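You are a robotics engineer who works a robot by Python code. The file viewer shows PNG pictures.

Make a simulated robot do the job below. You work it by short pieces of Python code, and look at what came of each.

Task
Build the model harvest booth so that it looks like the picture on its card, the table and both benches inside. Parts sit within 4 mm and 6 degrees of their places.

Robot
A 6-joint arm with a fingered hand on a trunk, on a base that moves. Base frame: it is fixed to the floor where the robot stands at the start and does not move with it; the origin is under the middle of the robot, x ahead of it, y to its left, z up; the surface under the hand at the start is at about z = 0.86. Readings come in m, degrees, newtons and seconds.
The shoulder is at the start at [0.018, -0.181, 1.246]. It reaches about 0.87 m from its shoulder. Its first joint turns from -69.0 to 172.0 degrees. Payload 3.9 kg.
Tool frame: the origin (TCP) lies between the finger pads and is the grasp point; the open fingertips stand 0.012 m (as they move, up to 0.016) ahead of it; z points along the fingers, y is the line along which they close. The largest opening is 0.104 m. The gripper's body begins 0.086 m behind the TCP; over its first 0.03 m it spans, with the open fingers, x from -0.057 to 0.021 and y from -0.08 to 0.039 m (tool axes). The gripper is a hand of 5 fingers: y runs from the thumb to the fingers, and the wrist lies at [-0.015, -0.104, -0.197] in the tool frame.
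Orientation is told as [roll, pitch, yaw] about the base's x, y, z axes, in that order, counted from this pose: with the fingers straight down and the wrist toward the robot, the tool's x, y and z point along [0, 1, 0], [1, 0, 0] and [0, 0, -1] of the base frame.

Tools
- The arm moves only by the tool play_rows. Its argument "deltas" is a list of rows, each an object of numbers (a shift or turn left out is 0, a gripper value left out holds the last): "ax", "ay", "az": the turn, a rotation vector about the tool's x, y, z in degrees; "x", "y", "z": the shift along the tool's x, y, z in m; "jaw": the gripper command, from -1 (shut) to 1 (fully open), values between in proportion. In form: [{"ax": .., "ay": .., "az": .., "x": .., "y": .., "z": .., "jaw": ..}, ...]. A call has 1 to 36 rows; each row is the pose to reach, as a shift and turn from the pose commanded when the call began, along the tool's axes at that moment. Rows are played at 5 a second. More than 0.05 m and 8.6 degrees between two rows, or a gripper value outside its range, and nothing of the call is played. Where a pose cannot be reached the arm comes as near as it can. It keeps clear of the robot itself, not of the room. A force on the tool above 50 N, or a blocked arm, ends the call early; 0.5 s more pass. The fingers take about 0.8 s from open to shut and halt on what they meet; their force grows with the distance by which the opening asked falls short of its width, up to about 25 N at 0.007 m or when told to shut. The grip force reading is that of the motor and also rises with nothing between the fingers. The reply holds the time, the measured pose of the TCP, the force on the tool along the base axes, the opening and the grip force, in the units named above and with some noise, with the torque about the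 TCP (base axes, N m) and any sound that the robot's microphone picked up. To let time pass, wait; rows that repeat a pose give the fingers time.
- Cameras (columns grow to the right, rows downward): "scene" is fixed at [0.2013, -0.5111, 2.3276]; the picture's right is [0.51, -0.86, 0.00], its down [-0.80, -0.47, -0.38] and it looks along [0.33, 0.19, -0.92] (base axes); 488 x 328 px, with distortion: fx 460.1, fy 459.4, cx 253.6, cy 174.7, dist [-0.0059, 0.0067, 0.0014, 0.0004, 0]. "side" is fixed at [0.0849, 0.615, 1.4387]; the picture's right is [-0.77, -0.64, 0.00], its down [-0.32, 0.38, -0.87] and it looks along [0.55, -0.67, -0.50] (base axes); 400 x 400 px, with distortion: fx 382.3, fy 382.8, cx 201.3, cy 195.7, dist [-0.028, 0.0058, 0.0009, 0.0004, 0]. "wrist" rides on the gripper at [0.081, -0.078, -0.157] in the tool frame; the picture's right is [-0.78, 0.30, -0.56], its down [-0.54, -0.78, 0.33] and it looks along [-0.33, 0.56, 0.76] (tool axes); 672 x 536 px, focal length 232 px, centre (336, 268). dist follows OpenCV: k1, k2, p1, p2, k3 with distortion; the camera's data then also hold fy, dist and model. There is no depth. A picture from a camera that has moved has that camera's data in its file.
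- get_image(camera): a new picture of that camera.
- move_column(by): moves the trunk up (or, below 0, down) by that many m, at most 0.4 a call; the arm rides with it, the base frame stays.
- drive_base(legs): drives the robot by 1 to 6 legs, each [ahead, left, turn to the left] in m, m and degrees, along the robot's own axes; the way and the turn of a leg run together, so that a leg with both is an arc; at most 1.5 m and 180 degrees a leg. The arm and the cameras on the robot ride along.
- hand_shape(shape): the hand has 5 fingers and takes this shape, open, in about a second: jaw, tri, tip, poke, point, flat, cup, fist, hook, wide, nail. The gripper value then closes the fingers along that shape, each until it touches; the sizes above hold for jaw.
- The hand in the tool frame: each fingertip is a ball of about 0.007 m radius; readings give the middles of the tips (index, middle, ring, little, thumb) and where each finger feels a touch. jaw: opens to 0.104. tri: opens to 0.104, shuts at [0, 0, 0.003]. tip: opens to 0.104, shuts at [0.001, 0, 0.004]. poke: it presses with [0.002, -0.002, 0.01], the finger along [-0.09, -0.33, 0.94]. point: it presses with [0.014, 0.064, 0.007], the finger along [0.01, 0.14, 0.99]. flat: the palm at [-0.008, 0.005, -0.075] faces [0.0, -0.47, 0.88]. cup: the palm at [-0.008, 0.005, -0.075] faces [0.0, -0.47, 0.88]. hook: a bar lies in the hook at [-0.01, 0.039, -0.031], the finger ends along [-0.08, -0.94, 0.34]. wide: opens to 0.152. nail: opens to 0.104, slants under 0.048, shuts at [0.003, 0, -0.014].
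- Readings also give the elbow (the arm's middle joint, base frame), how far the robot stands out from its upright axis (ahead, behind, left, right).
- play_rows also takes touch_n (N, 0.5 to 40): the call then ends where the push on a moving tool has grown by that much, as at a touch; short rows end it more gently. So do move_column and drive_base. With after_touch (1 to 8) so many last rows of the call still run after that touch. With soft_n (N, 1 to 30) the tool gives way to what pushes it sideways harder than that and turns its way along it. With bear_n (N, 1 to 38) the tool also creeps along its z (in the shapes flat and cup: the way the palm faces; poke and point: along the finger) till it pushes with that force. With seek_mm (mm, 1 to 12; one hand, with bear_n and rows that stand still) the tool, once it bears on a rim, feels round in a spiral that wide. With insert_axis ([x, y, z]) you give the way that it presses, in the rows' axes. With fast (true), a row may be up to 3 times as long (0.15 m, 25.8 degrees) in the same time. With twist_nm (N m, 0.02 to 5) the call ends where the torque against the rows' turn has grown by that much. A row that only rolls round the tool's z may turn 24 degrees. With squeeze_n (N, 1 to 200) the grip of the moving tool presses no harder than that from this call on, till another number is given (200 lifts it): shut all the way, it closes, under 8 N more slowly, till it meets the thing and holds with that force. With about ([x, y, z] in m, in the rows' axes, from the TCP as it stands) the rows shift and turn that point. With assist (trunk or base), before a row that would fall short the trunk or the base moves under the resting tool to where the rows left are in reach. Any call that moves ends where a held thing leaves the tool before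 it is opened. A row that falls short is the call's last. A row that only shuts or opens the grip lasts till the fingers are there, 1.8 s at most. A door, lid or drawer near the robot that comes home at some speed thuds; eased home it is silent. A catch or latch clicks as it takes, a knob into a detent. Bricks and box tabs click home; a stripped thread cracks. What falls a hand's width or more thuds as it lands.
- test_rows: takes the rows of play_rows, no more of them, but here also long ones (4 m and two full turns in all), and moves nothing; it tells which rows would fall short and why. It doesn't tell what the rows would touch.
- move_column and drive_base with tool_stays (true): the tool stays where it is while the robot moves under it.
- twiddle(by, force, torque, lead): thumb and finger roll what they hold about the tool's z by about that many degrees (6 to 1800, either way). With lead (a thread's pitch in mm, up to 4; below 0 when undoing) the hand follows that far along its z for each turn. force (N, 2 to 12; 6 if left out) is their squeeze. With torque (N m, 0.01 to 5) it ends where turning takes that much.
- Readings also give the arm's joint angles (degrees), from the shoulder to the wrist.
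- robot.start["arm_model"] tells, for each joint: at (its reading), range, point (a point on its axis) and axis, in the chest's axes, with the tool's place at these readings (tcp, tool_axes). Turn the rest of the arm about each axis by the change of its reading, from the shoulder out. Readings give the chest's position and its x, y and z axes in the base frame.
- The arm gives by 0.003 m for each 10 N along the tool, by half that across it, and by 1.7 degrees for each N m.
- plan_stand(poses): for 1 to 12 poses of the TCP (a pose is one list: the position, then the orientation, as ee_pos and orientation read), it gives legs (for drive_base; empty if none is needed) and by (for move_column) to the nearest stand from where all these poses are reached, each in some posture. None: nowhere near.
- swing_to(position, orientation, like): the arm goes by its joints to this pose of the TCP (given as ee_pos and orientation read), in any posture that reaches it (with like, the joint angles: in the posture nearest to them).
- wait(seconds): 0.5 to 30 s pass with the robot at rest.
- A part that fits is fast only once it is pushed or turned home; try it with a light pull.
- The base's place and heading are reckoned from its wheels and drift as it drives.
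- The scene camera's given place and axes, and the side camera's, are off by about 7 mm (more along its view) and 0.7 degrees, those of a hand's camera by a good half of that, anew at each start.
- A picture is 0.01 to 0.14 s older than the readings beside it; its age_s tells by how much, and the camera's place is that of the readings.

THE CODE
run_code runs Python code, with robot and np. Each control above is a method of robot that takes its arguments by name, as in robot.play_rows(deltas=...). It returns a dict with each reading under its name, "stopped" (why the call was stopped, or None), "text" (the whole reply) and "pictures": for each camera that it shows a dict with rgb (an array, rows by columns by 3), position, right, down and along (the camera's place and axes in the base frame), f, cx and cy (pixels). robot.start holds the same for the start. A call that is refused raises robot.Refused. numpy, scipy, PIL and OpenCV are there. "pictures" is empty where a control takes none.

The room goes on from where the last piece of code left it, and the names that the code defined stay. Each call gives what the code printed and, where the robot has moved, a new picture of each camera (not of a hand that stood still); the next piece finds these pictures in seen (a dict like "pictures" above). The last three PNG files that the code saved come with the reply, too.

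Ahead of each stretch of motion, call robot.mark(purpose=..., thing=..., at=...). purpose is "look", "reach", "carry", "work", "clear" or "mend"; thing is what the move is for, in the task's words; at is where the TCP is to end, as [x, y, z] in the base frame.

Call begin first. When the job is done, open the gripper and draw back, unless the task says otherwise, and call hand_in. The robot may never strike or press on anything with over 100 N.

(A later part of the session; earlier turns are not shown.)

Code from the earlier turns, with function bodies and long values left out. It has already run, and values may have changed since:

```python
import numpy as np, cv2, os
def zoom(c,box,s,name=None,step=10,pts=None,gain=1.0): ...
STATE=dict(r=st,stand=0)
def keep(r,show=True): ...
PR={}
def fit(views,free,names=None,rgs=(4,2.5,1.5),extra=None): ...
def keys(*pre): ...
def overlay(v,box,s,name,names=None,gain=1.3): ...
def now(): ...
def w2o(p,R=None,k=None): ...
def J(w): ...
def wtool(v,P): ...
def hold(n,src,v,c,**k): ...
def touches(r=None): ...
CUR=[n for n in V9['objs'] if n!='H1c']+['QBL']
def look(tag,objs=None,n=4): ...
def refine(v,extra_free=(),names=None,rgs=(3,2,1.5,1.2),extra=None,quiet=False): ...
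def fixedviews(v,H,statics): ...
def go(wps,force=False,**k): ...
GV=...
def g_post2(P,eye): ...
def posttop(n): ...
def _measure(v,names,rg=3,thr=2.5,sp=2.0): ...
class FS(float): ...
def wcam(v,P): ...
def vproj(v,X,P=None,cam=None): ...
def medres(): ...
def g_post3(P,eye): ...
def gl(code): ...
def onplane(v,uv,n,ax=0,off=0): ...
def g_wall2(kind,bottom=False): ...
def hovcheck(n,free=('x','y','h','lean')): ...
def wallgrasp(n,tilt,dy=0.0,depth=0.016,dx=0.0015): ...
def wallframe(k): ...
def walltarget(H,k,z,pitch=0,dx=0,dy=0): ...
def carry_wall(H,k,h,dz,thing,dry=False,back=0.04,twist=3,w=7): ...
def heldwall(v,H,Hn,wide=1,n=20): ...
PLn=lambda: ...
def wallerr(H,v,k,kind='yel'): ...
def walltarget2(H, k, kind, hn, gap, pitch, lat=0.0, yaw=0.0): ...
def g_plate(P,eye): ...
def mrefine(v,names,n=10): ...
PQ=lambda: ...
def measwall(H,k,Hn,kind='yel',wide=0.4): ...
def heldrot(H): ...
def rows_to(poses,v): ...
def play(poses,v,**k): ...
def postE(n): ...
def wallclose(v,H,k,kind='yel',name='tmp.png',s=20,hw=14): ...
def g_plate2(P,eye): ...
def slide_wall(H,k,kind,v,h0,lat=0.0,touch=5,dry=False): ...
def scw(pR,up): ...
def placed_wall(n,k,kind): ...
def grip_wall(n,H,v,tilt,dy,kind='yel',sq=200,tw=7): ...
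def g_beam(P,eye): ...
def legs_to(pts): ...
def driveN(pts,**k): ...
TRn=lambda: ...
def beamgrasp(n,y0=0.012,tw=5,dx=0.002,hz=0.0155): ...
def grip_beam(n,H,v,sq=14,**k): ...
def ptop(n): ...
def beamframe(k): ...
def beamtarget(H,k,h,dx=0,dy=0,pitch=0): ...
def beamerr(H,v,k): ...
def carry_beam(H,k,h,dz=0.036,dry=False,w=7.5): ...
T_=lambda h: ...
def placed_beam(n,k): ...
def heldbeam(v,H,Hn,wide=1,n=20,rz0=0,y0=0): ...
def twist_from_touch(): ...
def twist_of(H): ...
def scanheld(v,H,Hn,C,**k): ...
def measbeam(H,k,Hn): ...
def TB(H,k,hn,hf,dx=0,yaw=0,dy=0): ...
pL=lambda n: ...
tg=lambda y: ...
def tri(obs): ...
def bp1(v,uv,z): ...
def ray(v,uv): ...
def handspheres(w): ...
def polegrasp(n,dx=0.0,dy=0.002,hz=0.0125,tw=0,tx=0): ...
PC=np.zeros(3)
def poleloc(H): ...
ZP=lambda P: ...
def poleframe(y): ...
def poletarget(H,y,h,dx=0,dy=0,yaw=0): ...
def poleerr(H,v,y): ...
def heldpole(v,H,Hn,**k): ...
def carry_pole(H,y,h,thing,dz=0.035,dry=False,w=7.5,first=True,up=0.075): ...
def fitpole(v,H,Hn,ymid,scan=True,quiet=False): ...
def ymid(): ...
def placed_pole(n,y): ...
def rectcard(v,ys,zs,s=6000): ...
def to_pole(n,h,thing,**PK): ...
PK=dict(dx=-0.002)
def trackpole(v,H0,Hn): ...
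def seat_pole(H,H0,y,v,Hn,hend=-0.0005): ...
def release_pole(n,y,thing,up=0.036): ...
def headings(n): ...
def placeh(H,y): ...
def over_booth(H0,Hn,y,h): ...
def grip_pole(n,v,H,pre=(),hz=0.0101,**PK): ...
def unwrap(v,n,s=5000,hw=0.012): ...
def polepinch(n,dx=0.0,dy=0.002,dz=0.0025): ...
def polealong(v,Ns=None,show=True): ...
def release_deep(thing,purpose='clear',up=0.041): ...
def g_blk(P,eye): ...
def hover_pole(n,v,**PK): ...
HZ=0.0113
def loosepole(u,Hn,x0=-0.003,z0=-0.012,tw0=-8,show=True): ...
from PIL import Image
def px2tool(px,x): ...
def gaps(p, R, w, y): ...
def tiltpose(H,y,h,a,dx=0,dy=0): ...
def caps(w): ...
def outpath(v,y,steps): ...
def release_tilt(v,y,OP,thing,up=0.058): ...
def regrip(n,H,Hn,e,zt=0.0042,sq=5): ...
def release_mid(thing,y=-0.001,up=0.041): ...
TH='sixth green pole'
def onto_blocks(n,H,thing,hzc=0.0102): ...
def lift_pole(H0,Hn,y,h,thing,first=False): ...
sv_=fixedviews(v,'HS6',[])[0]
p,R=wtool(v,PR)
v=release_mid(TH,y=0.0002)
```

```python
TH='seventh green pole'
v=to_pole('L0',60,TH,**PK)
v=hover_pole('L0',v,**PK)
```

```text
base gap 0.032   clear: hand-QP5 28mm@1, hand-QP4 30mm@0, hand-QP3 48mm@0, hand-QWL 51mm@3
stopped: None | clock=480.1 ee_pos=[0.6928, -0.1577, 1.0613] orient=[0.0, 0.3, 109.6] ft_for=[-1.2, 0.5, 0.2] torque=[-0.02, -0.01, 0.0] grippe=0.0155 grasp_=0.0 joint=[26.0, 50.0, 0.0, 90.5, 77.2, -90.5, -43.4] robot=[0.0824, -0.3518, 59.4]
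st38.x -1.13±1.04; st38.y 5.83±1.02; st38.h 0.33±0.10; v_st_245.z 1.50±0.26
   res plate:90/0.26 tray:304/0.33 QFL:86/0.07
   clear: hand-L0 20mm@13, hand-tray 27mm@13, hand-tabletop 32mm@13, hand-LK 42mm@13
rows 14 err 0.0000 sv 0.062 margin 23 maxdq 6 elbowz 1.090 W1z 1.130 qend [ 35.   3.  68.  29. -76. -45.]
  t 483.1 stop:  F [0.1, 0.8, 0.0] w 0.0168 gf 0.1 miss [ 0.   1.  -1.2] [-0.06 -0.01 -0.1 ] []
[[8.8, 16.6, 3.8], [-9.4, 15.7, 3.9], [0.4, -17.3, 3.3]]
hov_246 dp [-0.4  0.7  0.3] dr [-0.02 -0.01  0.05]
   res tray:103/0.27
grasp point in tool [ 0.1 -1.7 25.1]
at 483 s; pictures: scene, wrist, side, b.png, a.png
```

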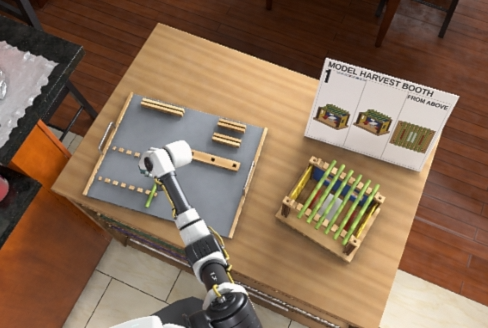

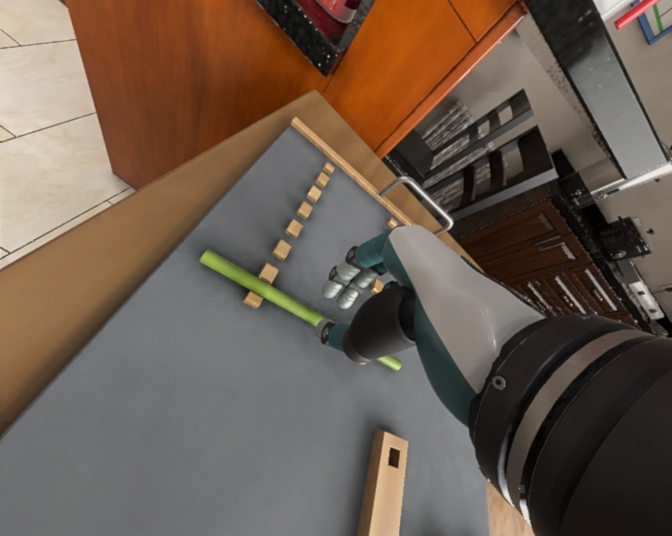

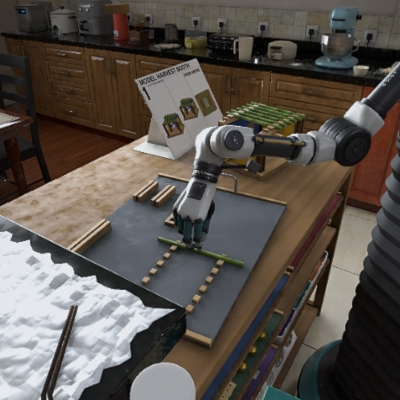

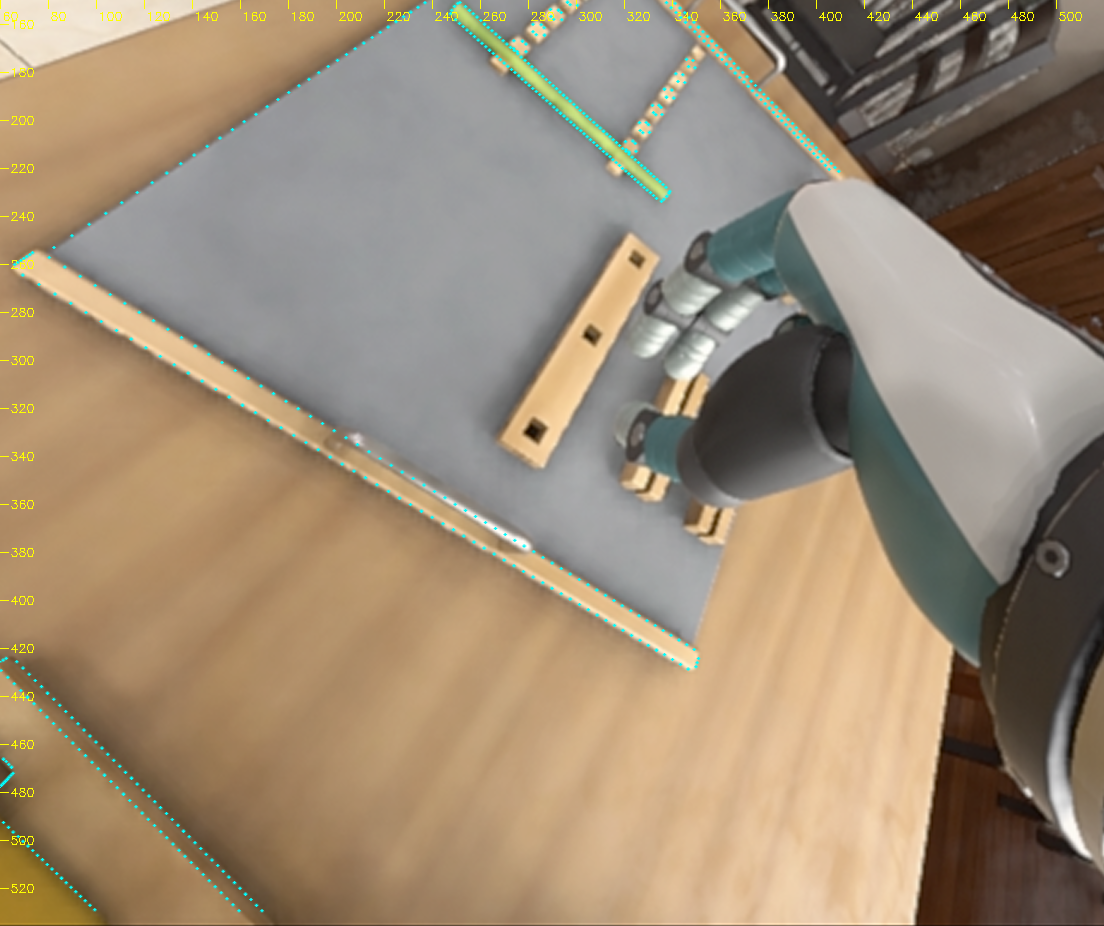

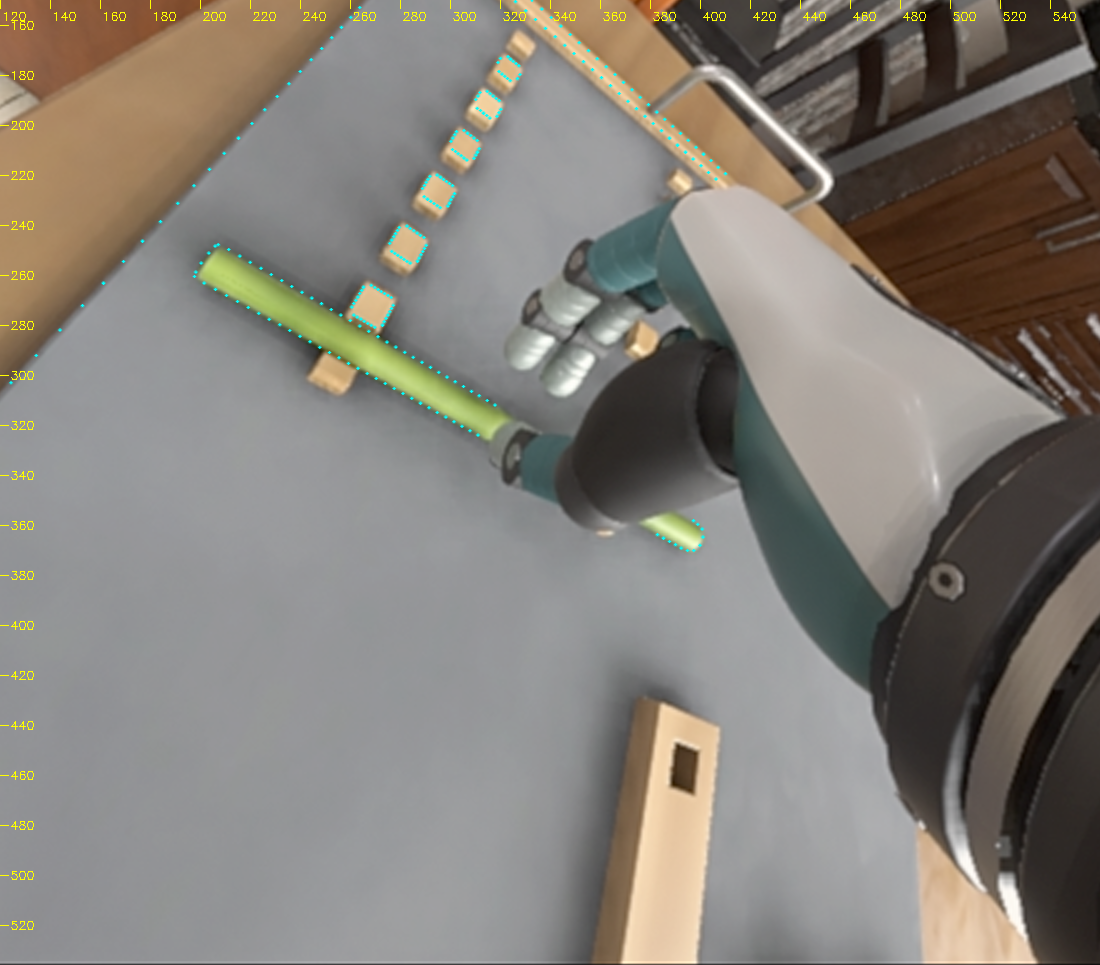

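```python
def grip_pole2(n,v,H,hz=0.0102,sq=7,**PK):
    g,gR=polegrasp(n,hz=0.0136,**dict(PK,dy=0.003)); p0,R0=w2o(*wtool(v,PR))
    r=go([(g+[0,0,0.016],gR,0.006),(g,gR,0.0045)],sm=1,view=v,touch_n=3); print(touches()); assert r['stopped'] is None
    v=look('low'); refine(v,names=TRn()); GV.append(v); p,R=w2o(*wtool(v,PR)); e=R.T@(polegrasp(n,hz=hz,**dict(PK,dy=0.002))[0]-p); print('grasp point in tool',(e*1e3).round(1))
    assert abs(e[1])<0.003 and 0.0005<e[2]<0.005
    c=dict(z=float(e[2]),y=float(e[1]))
    r=keep(robot.play_rows(deltas=[dict(z=c['z']-0.0022,y=c['y']*0.7,jaw=J(0.0145)),dict(c,jaw=-1),dict(c,jaw=-1)],squeeze_n=sq),False); STATE['pred']=None; T=touches()
    print(r['clock'],r['stopped'],'w',r['gripper_width'],'gf',r['grasp_force'],r['ft_force'],T); print((np.array(r['fingertips'])[[0,1,4]]*1e3).round(1).tolist())
    CUR.remove(n); v=look('grip'); refine(v,names=TRn()); hold(H,n,v,PC); a,tw,pt=poleloc(H); print('pole in tool',(a*1e3).round(1),round(tw,1),round(pt,1)); v['objs'].append(H)
    overlay(v,(190,220,440,390),4.4,'a.png',gain=1.3); Image.fromarray(zoom(v,(305,280,365,340),12,gain=1.4)).save('b.png'); return v
print(TRn())
v=grip_pole2('L0',v,'HP7',**PK)
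```

```text
['plate', 'L0', 'tray', 'QBL', 'QFL', 'QB1', 'QTB', 'LK']
rows 6 err 0.0001 sv 0.083 margin 26 maxdq 1 elbowz 1.091 W1z 1.107 qend [ 34.   3.  64.  29. -73. -47.]
  t 484.8 stop:  F [0.1, 0.6, -0.2] w 0.0168 gf 0.2 miss [ 0.9 -0.7 -0.9] [ 0.04 -0.1  -0.12] []
[None, None, None, None, None]
low_247 dp [1.  0.5 0.9] dr [-0.03  0.03  0.03]
   res tray:143/0.30
grasp point in tool [ 1.8 -0.3  3.4]
485.9 None w 0.0099 gf 5.5 [0.1, 3.0, 3.6] [[0.0076, 0.0085, 0.0095], None, None, None, None]
[[8.5, 8.6, 5.6], [-9.3, 13.9, 4.4], [0.2, -15.9, 2.7]]
grip_248 dp [ 1.2 -0.4 -0.2] dr [-0.05  0.05  0.03]
   res tray:131/0.31
pole in tool [-1.1 -3.5  7.4] -0.1 -0.2
at 486 s; pictures: scene, wrist, side, a.png, b.png
```

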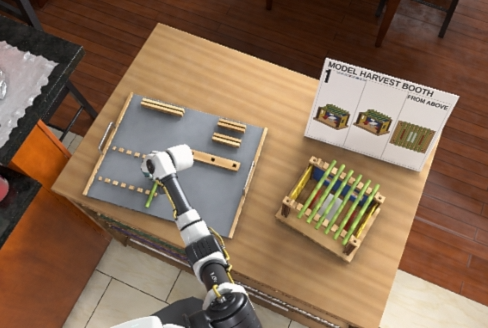

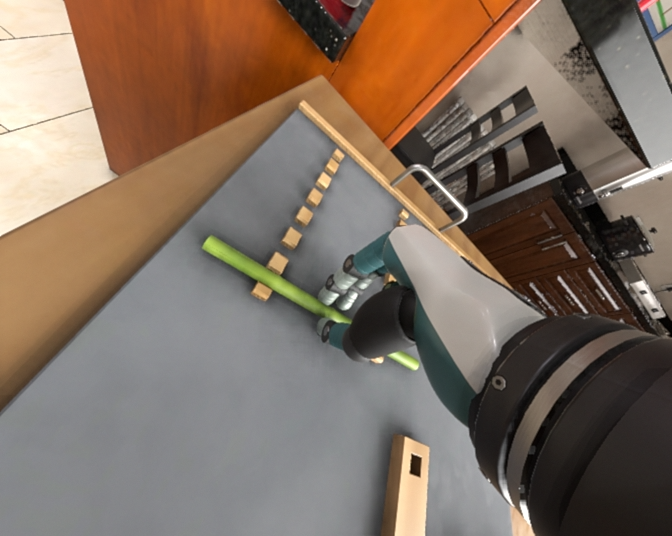

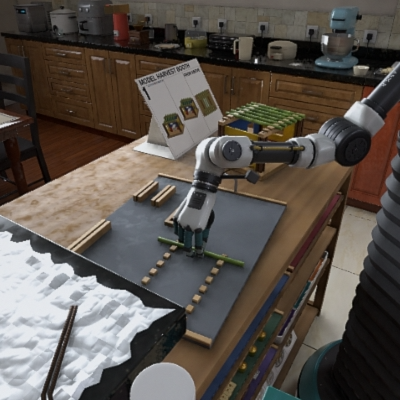

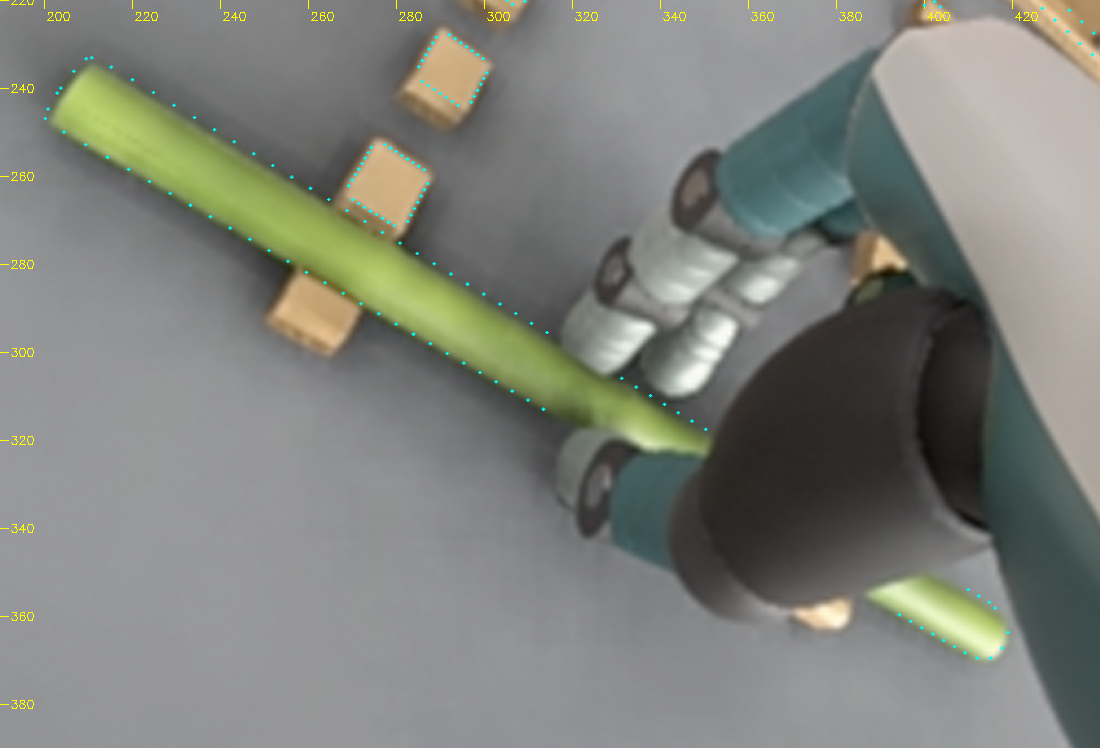

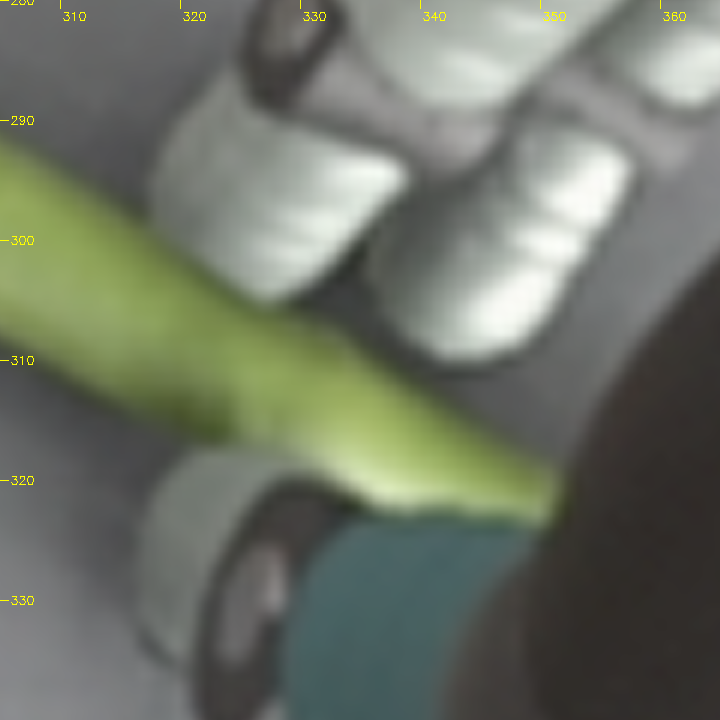

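```python
CUR.append('L0')
robot.mark(purpose='mend',thing=TH,at=polegrasp('L0',hz=HZ,**PK)[0].tolist())
r=keep(robot.play_rows(deltas=[dict(jaw=J(0.016),z=-0.002,x=0.0005),dict(z=-0.003,y=0.0003,x=0.001)]),False); STATE['pred']=None
print(r['clock'],r['stopped'],'w',r['gripper_width'],r['ft_force'],touches()); print((np.array(r['fingertips'])[[0,1,4]]*1e3).round(1).tolist())
v=look('low'); refine(v,names=[n for n in TRn() if n!='L0']); old={k:PR[k] for k in keys('L0')}; d0=PR['pole.d']; PR['pole.d']=0.0118
sd=fit([v],keys('L0'),names=['L0'],rgs=(4,3,2,1.5)); PR['pole.d']=d0; print({k:round(PR[k]-old[k],4) for k in old})
p,R=w2o(*wtool(v,PR)); e=R.T@(polegrasp('L0',hz=0.0102,**dict(PK,dy=0.0012))[0]-p); print('grasp point in tool',(e*1e3).round(1))
overlay(v,(190,220,440,390),4.4,'a.png',gain=1.3)
```

```text
486.9 None w 0.0147 [0.3, 0.0, -0.6] [None, None, None, None, None]
[[8.4, 15.5, 4.8], [-8.6, 14.7, 4.0], [-0.3, -15.7, 2.5]]
low_249 dp [-0.5 -0.4 -0.1] dr [-0.02  0.03  0.09]
   res tray:143/0.31
{'L0.x': np.float64(-0.0003), 'L0.y': np.float64(-0.0002), 'L0.h': np.float64(0.0797)}
grasp point in tool [-0.6 -1.   3.2]
at 487 s; pictures: scene, wrist, side, a.png
```

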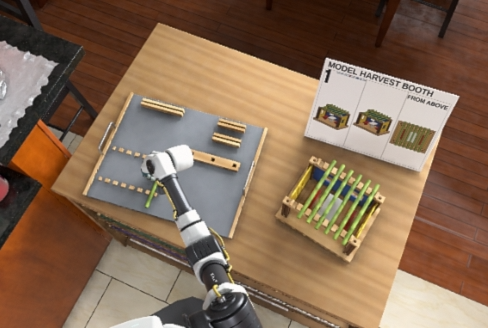

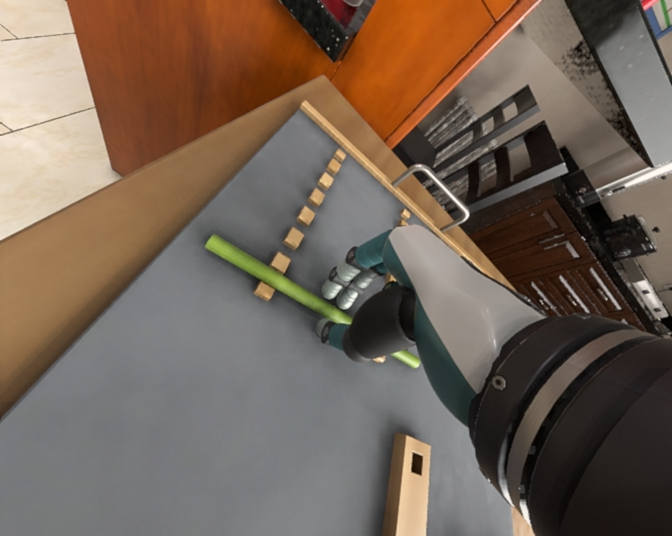

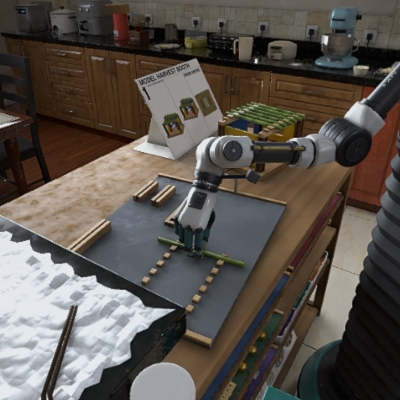

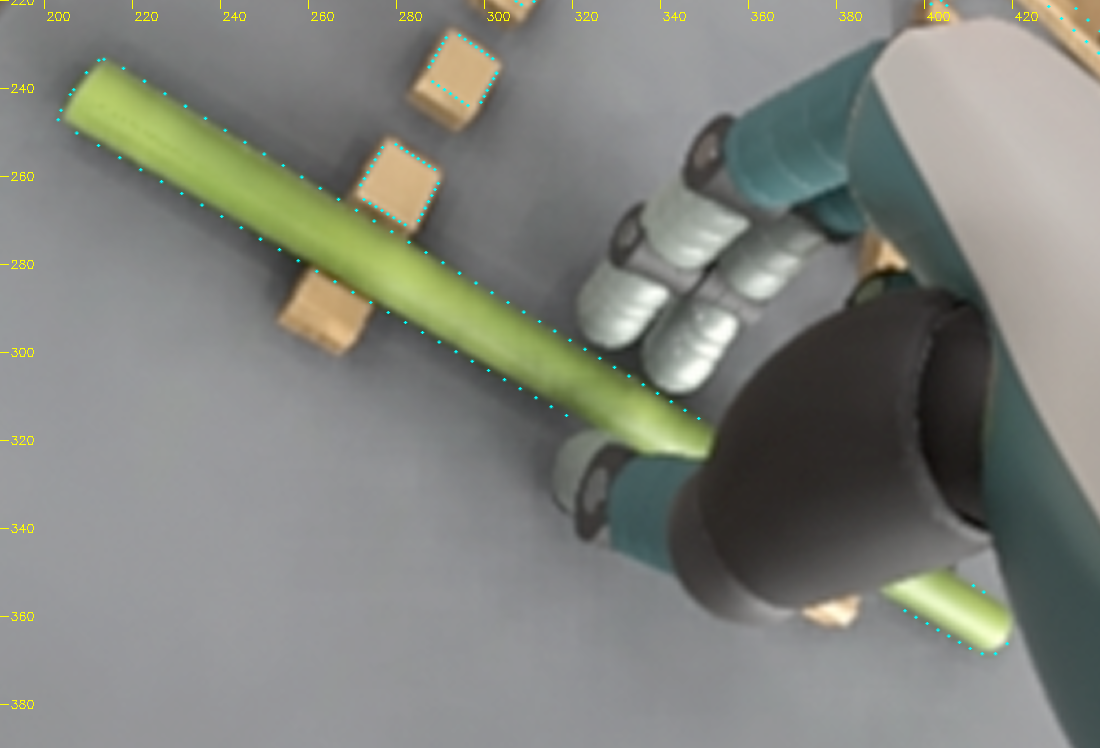

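```python
c=dict(z=0.0029,y=-0.0002)
r=keep(robot.play_rows(deltas=[dict(z=c['z']-0.0015,y=c['y']*0.7),dict(c,jaw=-1),dict(c,jaw=-1)],squeeze_n=7),False); STATE['pred']=None; T=touches()
print(r['clock'],r['stopped'],'w',r['gripper_width'],'gf',r['grasp_force'],r['ft_force'],T); print((np.array(r['fingertips'])[[0,1,4]]*1e3).round(1).tolist())
CUR.remove('L0'); v=look('grip'); refine(v,names=TRn()); hold('HP7','L0',v,PC); a,tw,pt=poleloc('HP7'); print('pole in tool',(a*1e3).round(1),round(tw,1),round(pt,1)); v['objs'].append('HP7')
overlay(v,(190,220,440,390),4.4,'a.png',gain=1.3); Image.fromarray(zoom(v,(305,280,365,340),12,gain=1.4)).save('b.png')
```

```text
488.0 None w 0.0068 gf 7.2 [0.2, -0.3, 2.3] [[0.0086, 0.0034, 0.0054], [-0.0095, 0.0051, 0.0046], None, None, [0.0014, -0.0078, 0.0068]]
[[8.9, 10.1, 4.0], [-9.8, 10.1, 4.6], [0.7, -12.1, 3.2]]
grip_250 dp [-0.7 -0.7  0.4] dr [-0.03  0.04  0.02]
   res tray:144/0.34
pole in tool [-1.6 -3.   6.8] -0.2 -0.2
at 488 s; pictures: scene, wrist, side, a.png, b.png
```

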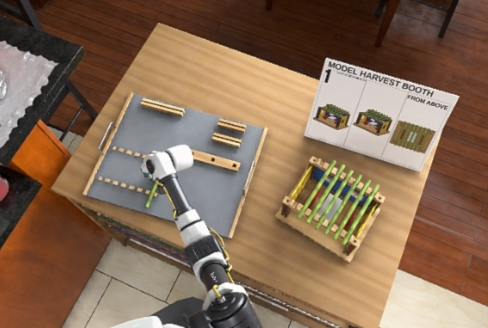

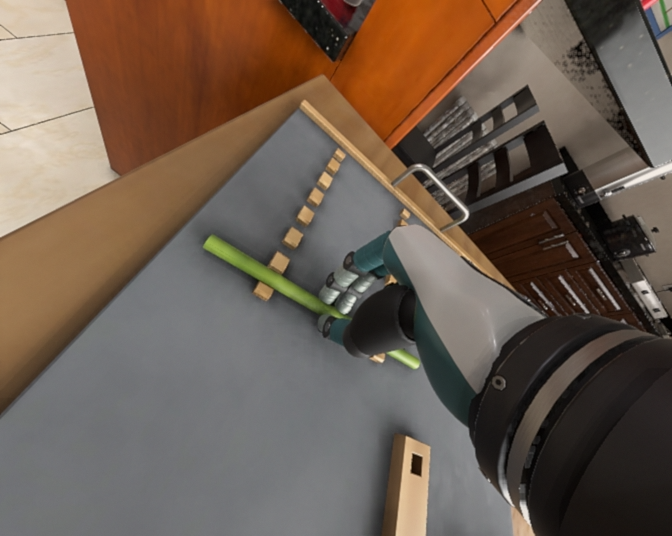

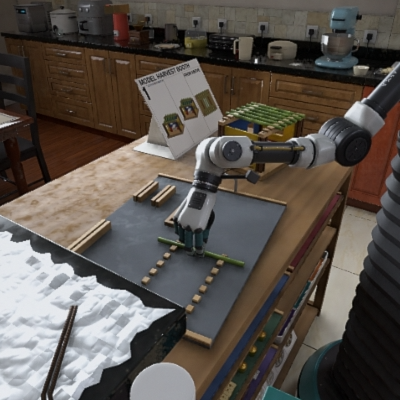

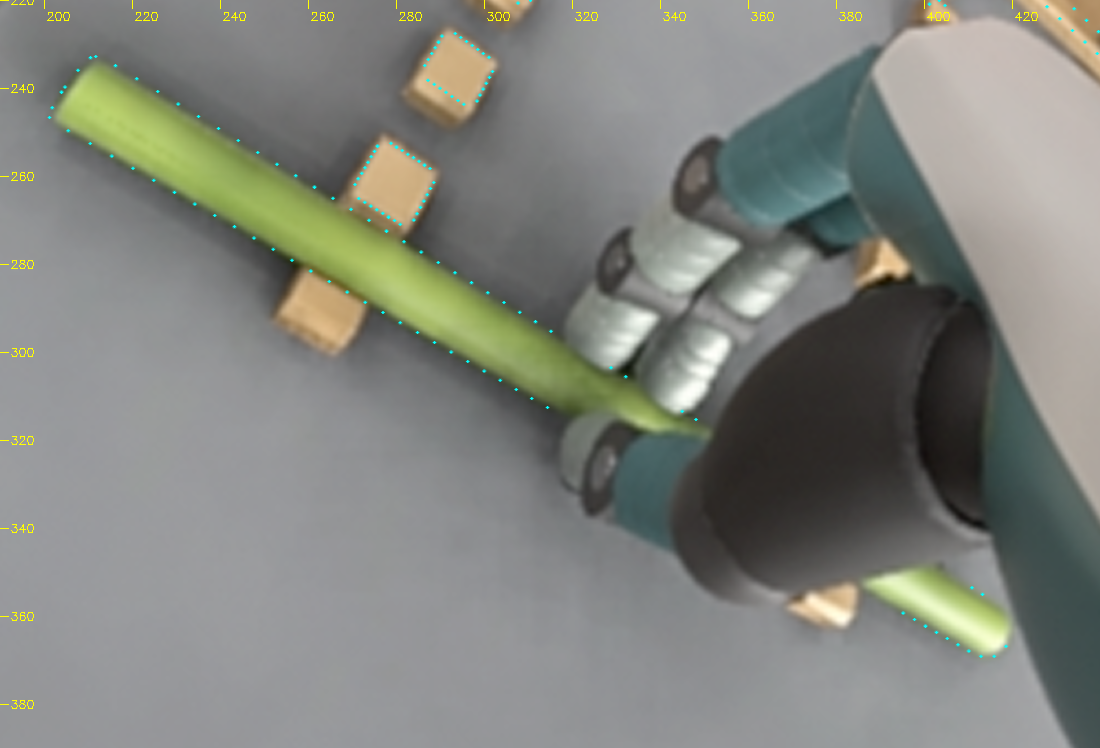

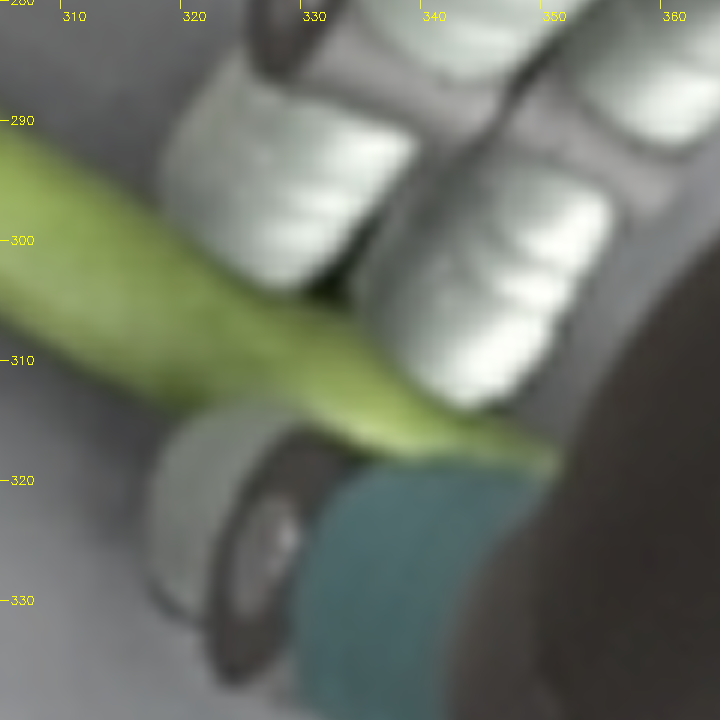

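```python
v,r,e=onto_blocks('L0','HP7',TH,hzc=0.0105); print((np.array(r['fingertips'])[[0,1,4]]*1e3).round(1).tolist(),r['ee_pos'])
overlay(v,(190,220,440,390),4.4,'a.png',gain=1.3)
```

```text
d 0.0016
489.5 None w 0.0054 [-0.5, -0.8, 0.3] [[0.0091, 0.004, 0.0072], [-0.0091, 0.0047, 0.006], None, None, [-0.0001, -0.0068, 0.0048]]
blk_251 dp [-1.  -1.2  0.1] dr [-0.03  0.01  0.03]
   res tray:98/0.32
   blk_251 score 5.31 pole in tool [-1.9 -3.6  6.9] twist -0.94 pitch -0.18 d 12.05 res 0.18 ymid -2.3
pole from its slot [-0.1 14.3  8.4] yaw 0.8
[[8.9, 10.1, 4.0], [-9.8, 10.1, 4.6], [0.7, -12.1, 3.2]] [0.5341, 0.084, 0.8882]
at 489 s; pictures: scene, wrist, side, tmp.png, a.png
```

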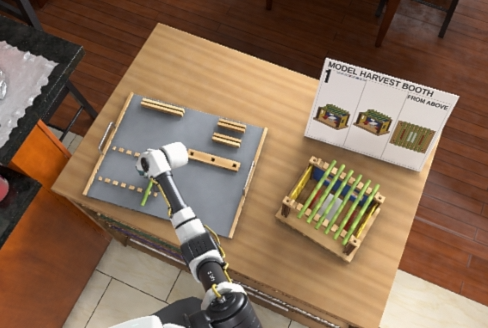

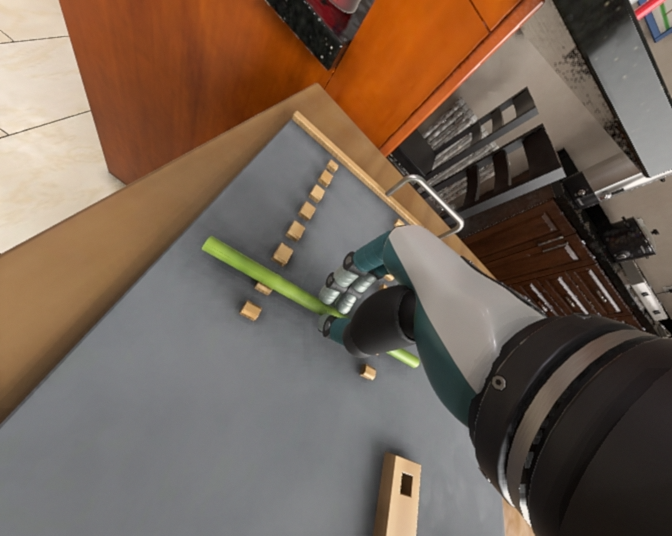

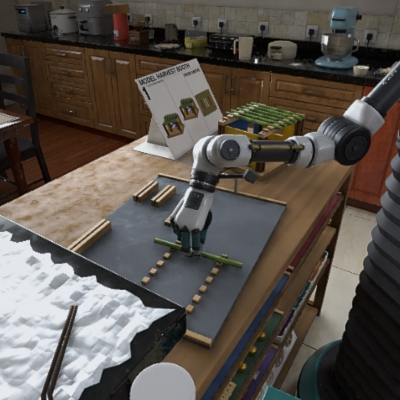

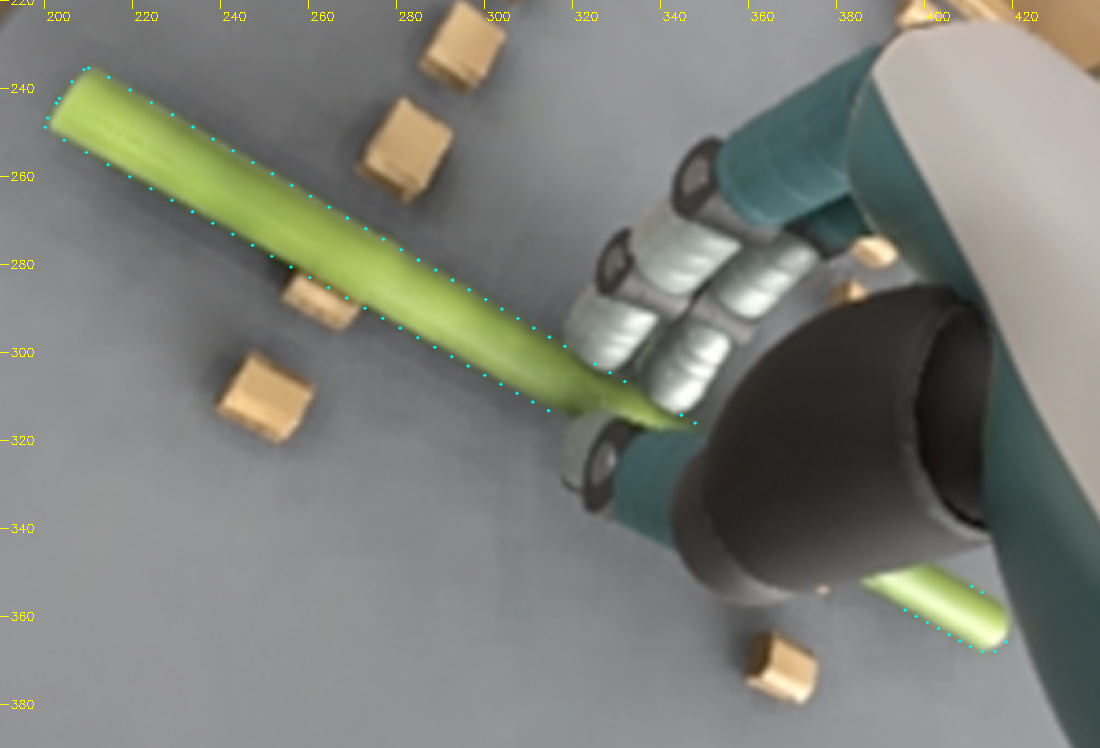

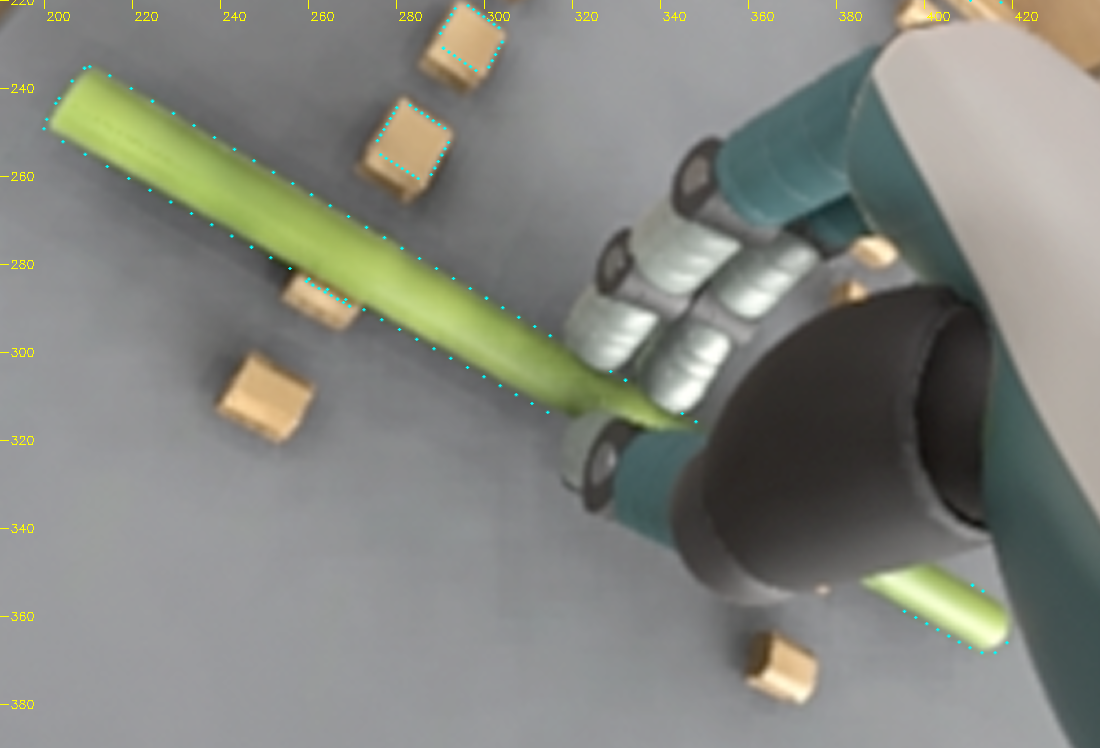

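```python
robot.mark(purpose='reach',thing=TH,at=(now()[0]-[0,0,0.0032]).tolist())
v=regrip('L0','HP7','HQ7',e,zt=0.0041); placeh('HQ7',0.09)
```

```text
dz 0.00321601904089418
491.8 None [0.5351, 0.0835, 0.8839] w 0.0086 gf 4.7 [-0.1, -0.1, -0.1] [[0.0078, 0.0056, 0.004], [-0.0082, 0.006, 0.0044], None, None, [0.0002, -0.006, 0.0023]]
[[8.0, 10.7, 4.3], [-8.6, 11.0, 3.5], [0.7, -12.1, 3.2]]
grip2_252 dp [ 0.6 -0.5  0.7] dr [-0.08  0.01 -0.05]
   res tray:100/0.33
   grip2_252 score 5.31 pole in tool [-2.4 -2.   4. ] twist -0.23 pitch -0.05 d 12.18 res 0.14 ymid -1.6
[(23, (0.078, 11)), (26, (0.078, 12)), (29, (0.076, 15)), (32, (0.072, 18)), (35, (0.067, 22)), (38, (0.059, 28)), (41, (0.048, 36)), (44, (0.032, 48))]
at 492 s; pictures: scene, wrist, side, tmp.png
```

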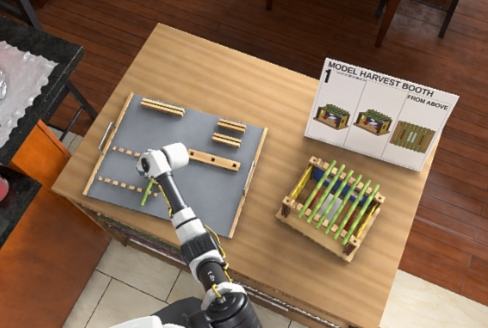

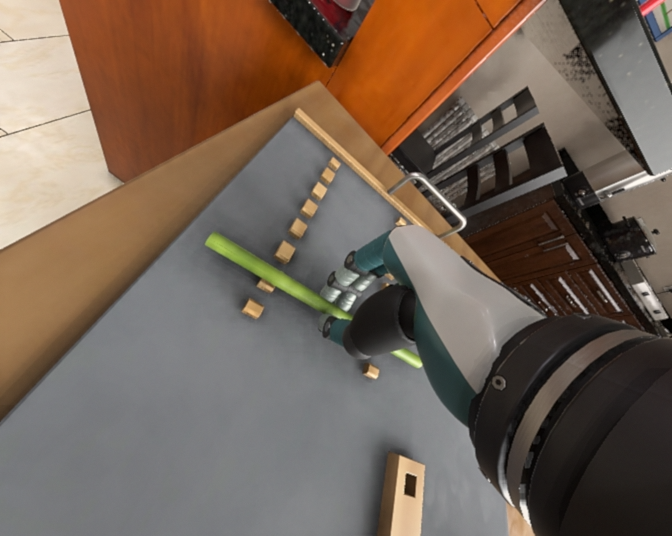

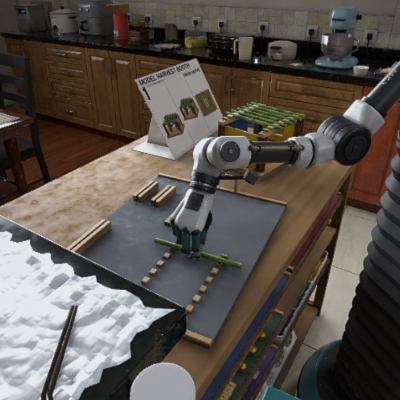

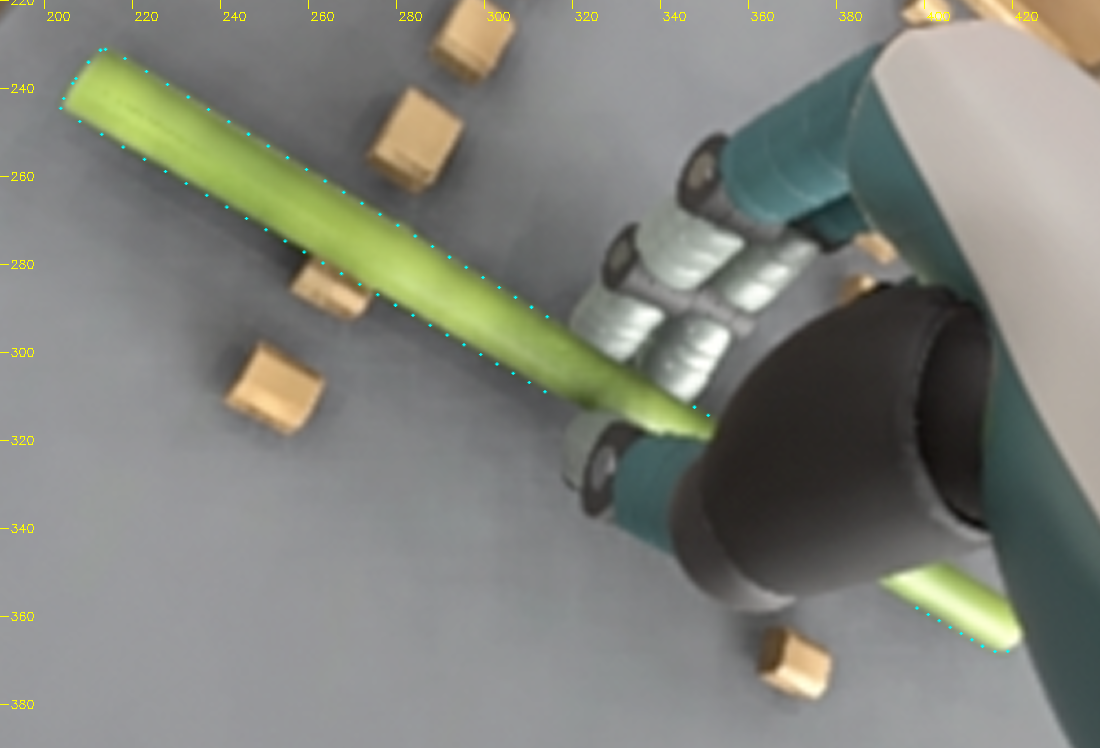

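```python
u=lift_pole('HQ7','HR7',0.09,38,TH,first=True)
v=over_booth('HR7','HS7',0.09,38); print(touches())
```

```text
clear: held-LK 50mm@4, hand-tray 51mm@4, held-tray 55mm@4, hand-tabletop 56mm@4
   base gap 0.032   clear: hand-QP5 28mm@24, held-QMB 29mm@23, held-QMF 29mm@23, held-QP5 34mm@24
rows 15 err 0.0001 sv 0.059 margin 25 maxdq 6 elbowz 1.088 W1z 1.111 qend [ 24.  52.  90.  79. -88. -44.]
   test: every row is in reach
rows 15 err 0.0001 sv 0.059 margin 25 maxdq 6 elbowz 1.088 W1z 1.111 qend [ 24.  52.  90.  79. -88. -44.]
  t 495.2 stop:  F [-1.1, -0.4, 0.1] w 0.0091 gf 4.9 miss [ 2.4  0.6 -0.2] [-0.01  0.3   0.17] []
[[0.0086, 0.0048, 0.0044], [-0.0084, 0.0047, 0.0031], None, None, [0.0009, -0.0063, 0.0028]]
   car_253 score 5.07 pole in tool [-2.6 -1.8  4. ] twist -1.14 pitch -0.04 d 11.05 res 0.22 ymid -1.9
[[8.0, 10.7, 4.3], [-8.6, 11.0, 3.5], [0.7, -12.1, 3.2]]
   base gap 0.032   clear: hand-QP5 27mm@24, held-QMB 28mm@23, held-QMF 29mm@22, held-QP5 33mm@24
stopped: None | clock=497.2 ee_pos=[0.7236, -0.3967, 1.0558] orient=[0.2, 0.1, 87.1] ft_for=[-0.1, 0.3, 0.9] torque=[0.0, -0.01, 0.08] grippe=0.0076 grasp_=5.4 joint=[24.8, 50.9, 0.0, 90.4, 77.7, -88.9, -43.0] robot=[0.0799, -0.3502, 38.2]
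    touch: [[0.0092, 0.0051, 0.0041], [-0.0087, 0.0053, 0.0041], -, -, [0.0, -0.0066, 0.0028]]
st39.x -2.69±1.01; st39.y 2.73±1.01; st39.h 0.30±0.10; v_st_254.z 1.33±0.06
   res plate:67/0.18 tray:277/0.47 QBL:11/0.27 QFL:3/0.41 QB1:118/0.59 QB2:83/0.32 QTB:141/0.32 QWL:104/0.24 QWB:161/0.35 QMB:194/0.22 QMF:452/0.55 QP1:26/1.26 QP2:127/0.86 QP3:110/0.72 QP4:124/0.70 QP5:114/0.58
st_254 dp [0.2 0.4 1.6] dr [ 0.11  0.09 -0.08]
   res plate:67/0.31 tray:277/0.34 QBL:11/0.31 QFL:1/0.42 QB1:100/0.45 QB2:82/0.26 QTB:132/0.31 QWL:103/0.18 QWB:152/0.31 QMB:186/0.22 QMF:406/0.42 QP1:26/0.95 QP2:117/0.71 QP3:104/0.61 QP4:122/0.66 QP5:111/0.51
   st_254 score 4.30 pole in tool [-2.3 -2.5  4. ] twist -0.69 pitch -0.05 d 11.51 res 0.17 ymid -1.9
along 2.20; front (y,h) [-2.87 35.42] back [-0.93 34.91]
[[0.0092, 0.0051, 0.0041], [-0.0087, 0.0053, 0.0041], None, None, [0.0, -0.0066, 0.0028]]
at 497 s; pictures: scene, wrist, side, tmp.png, a.png
```

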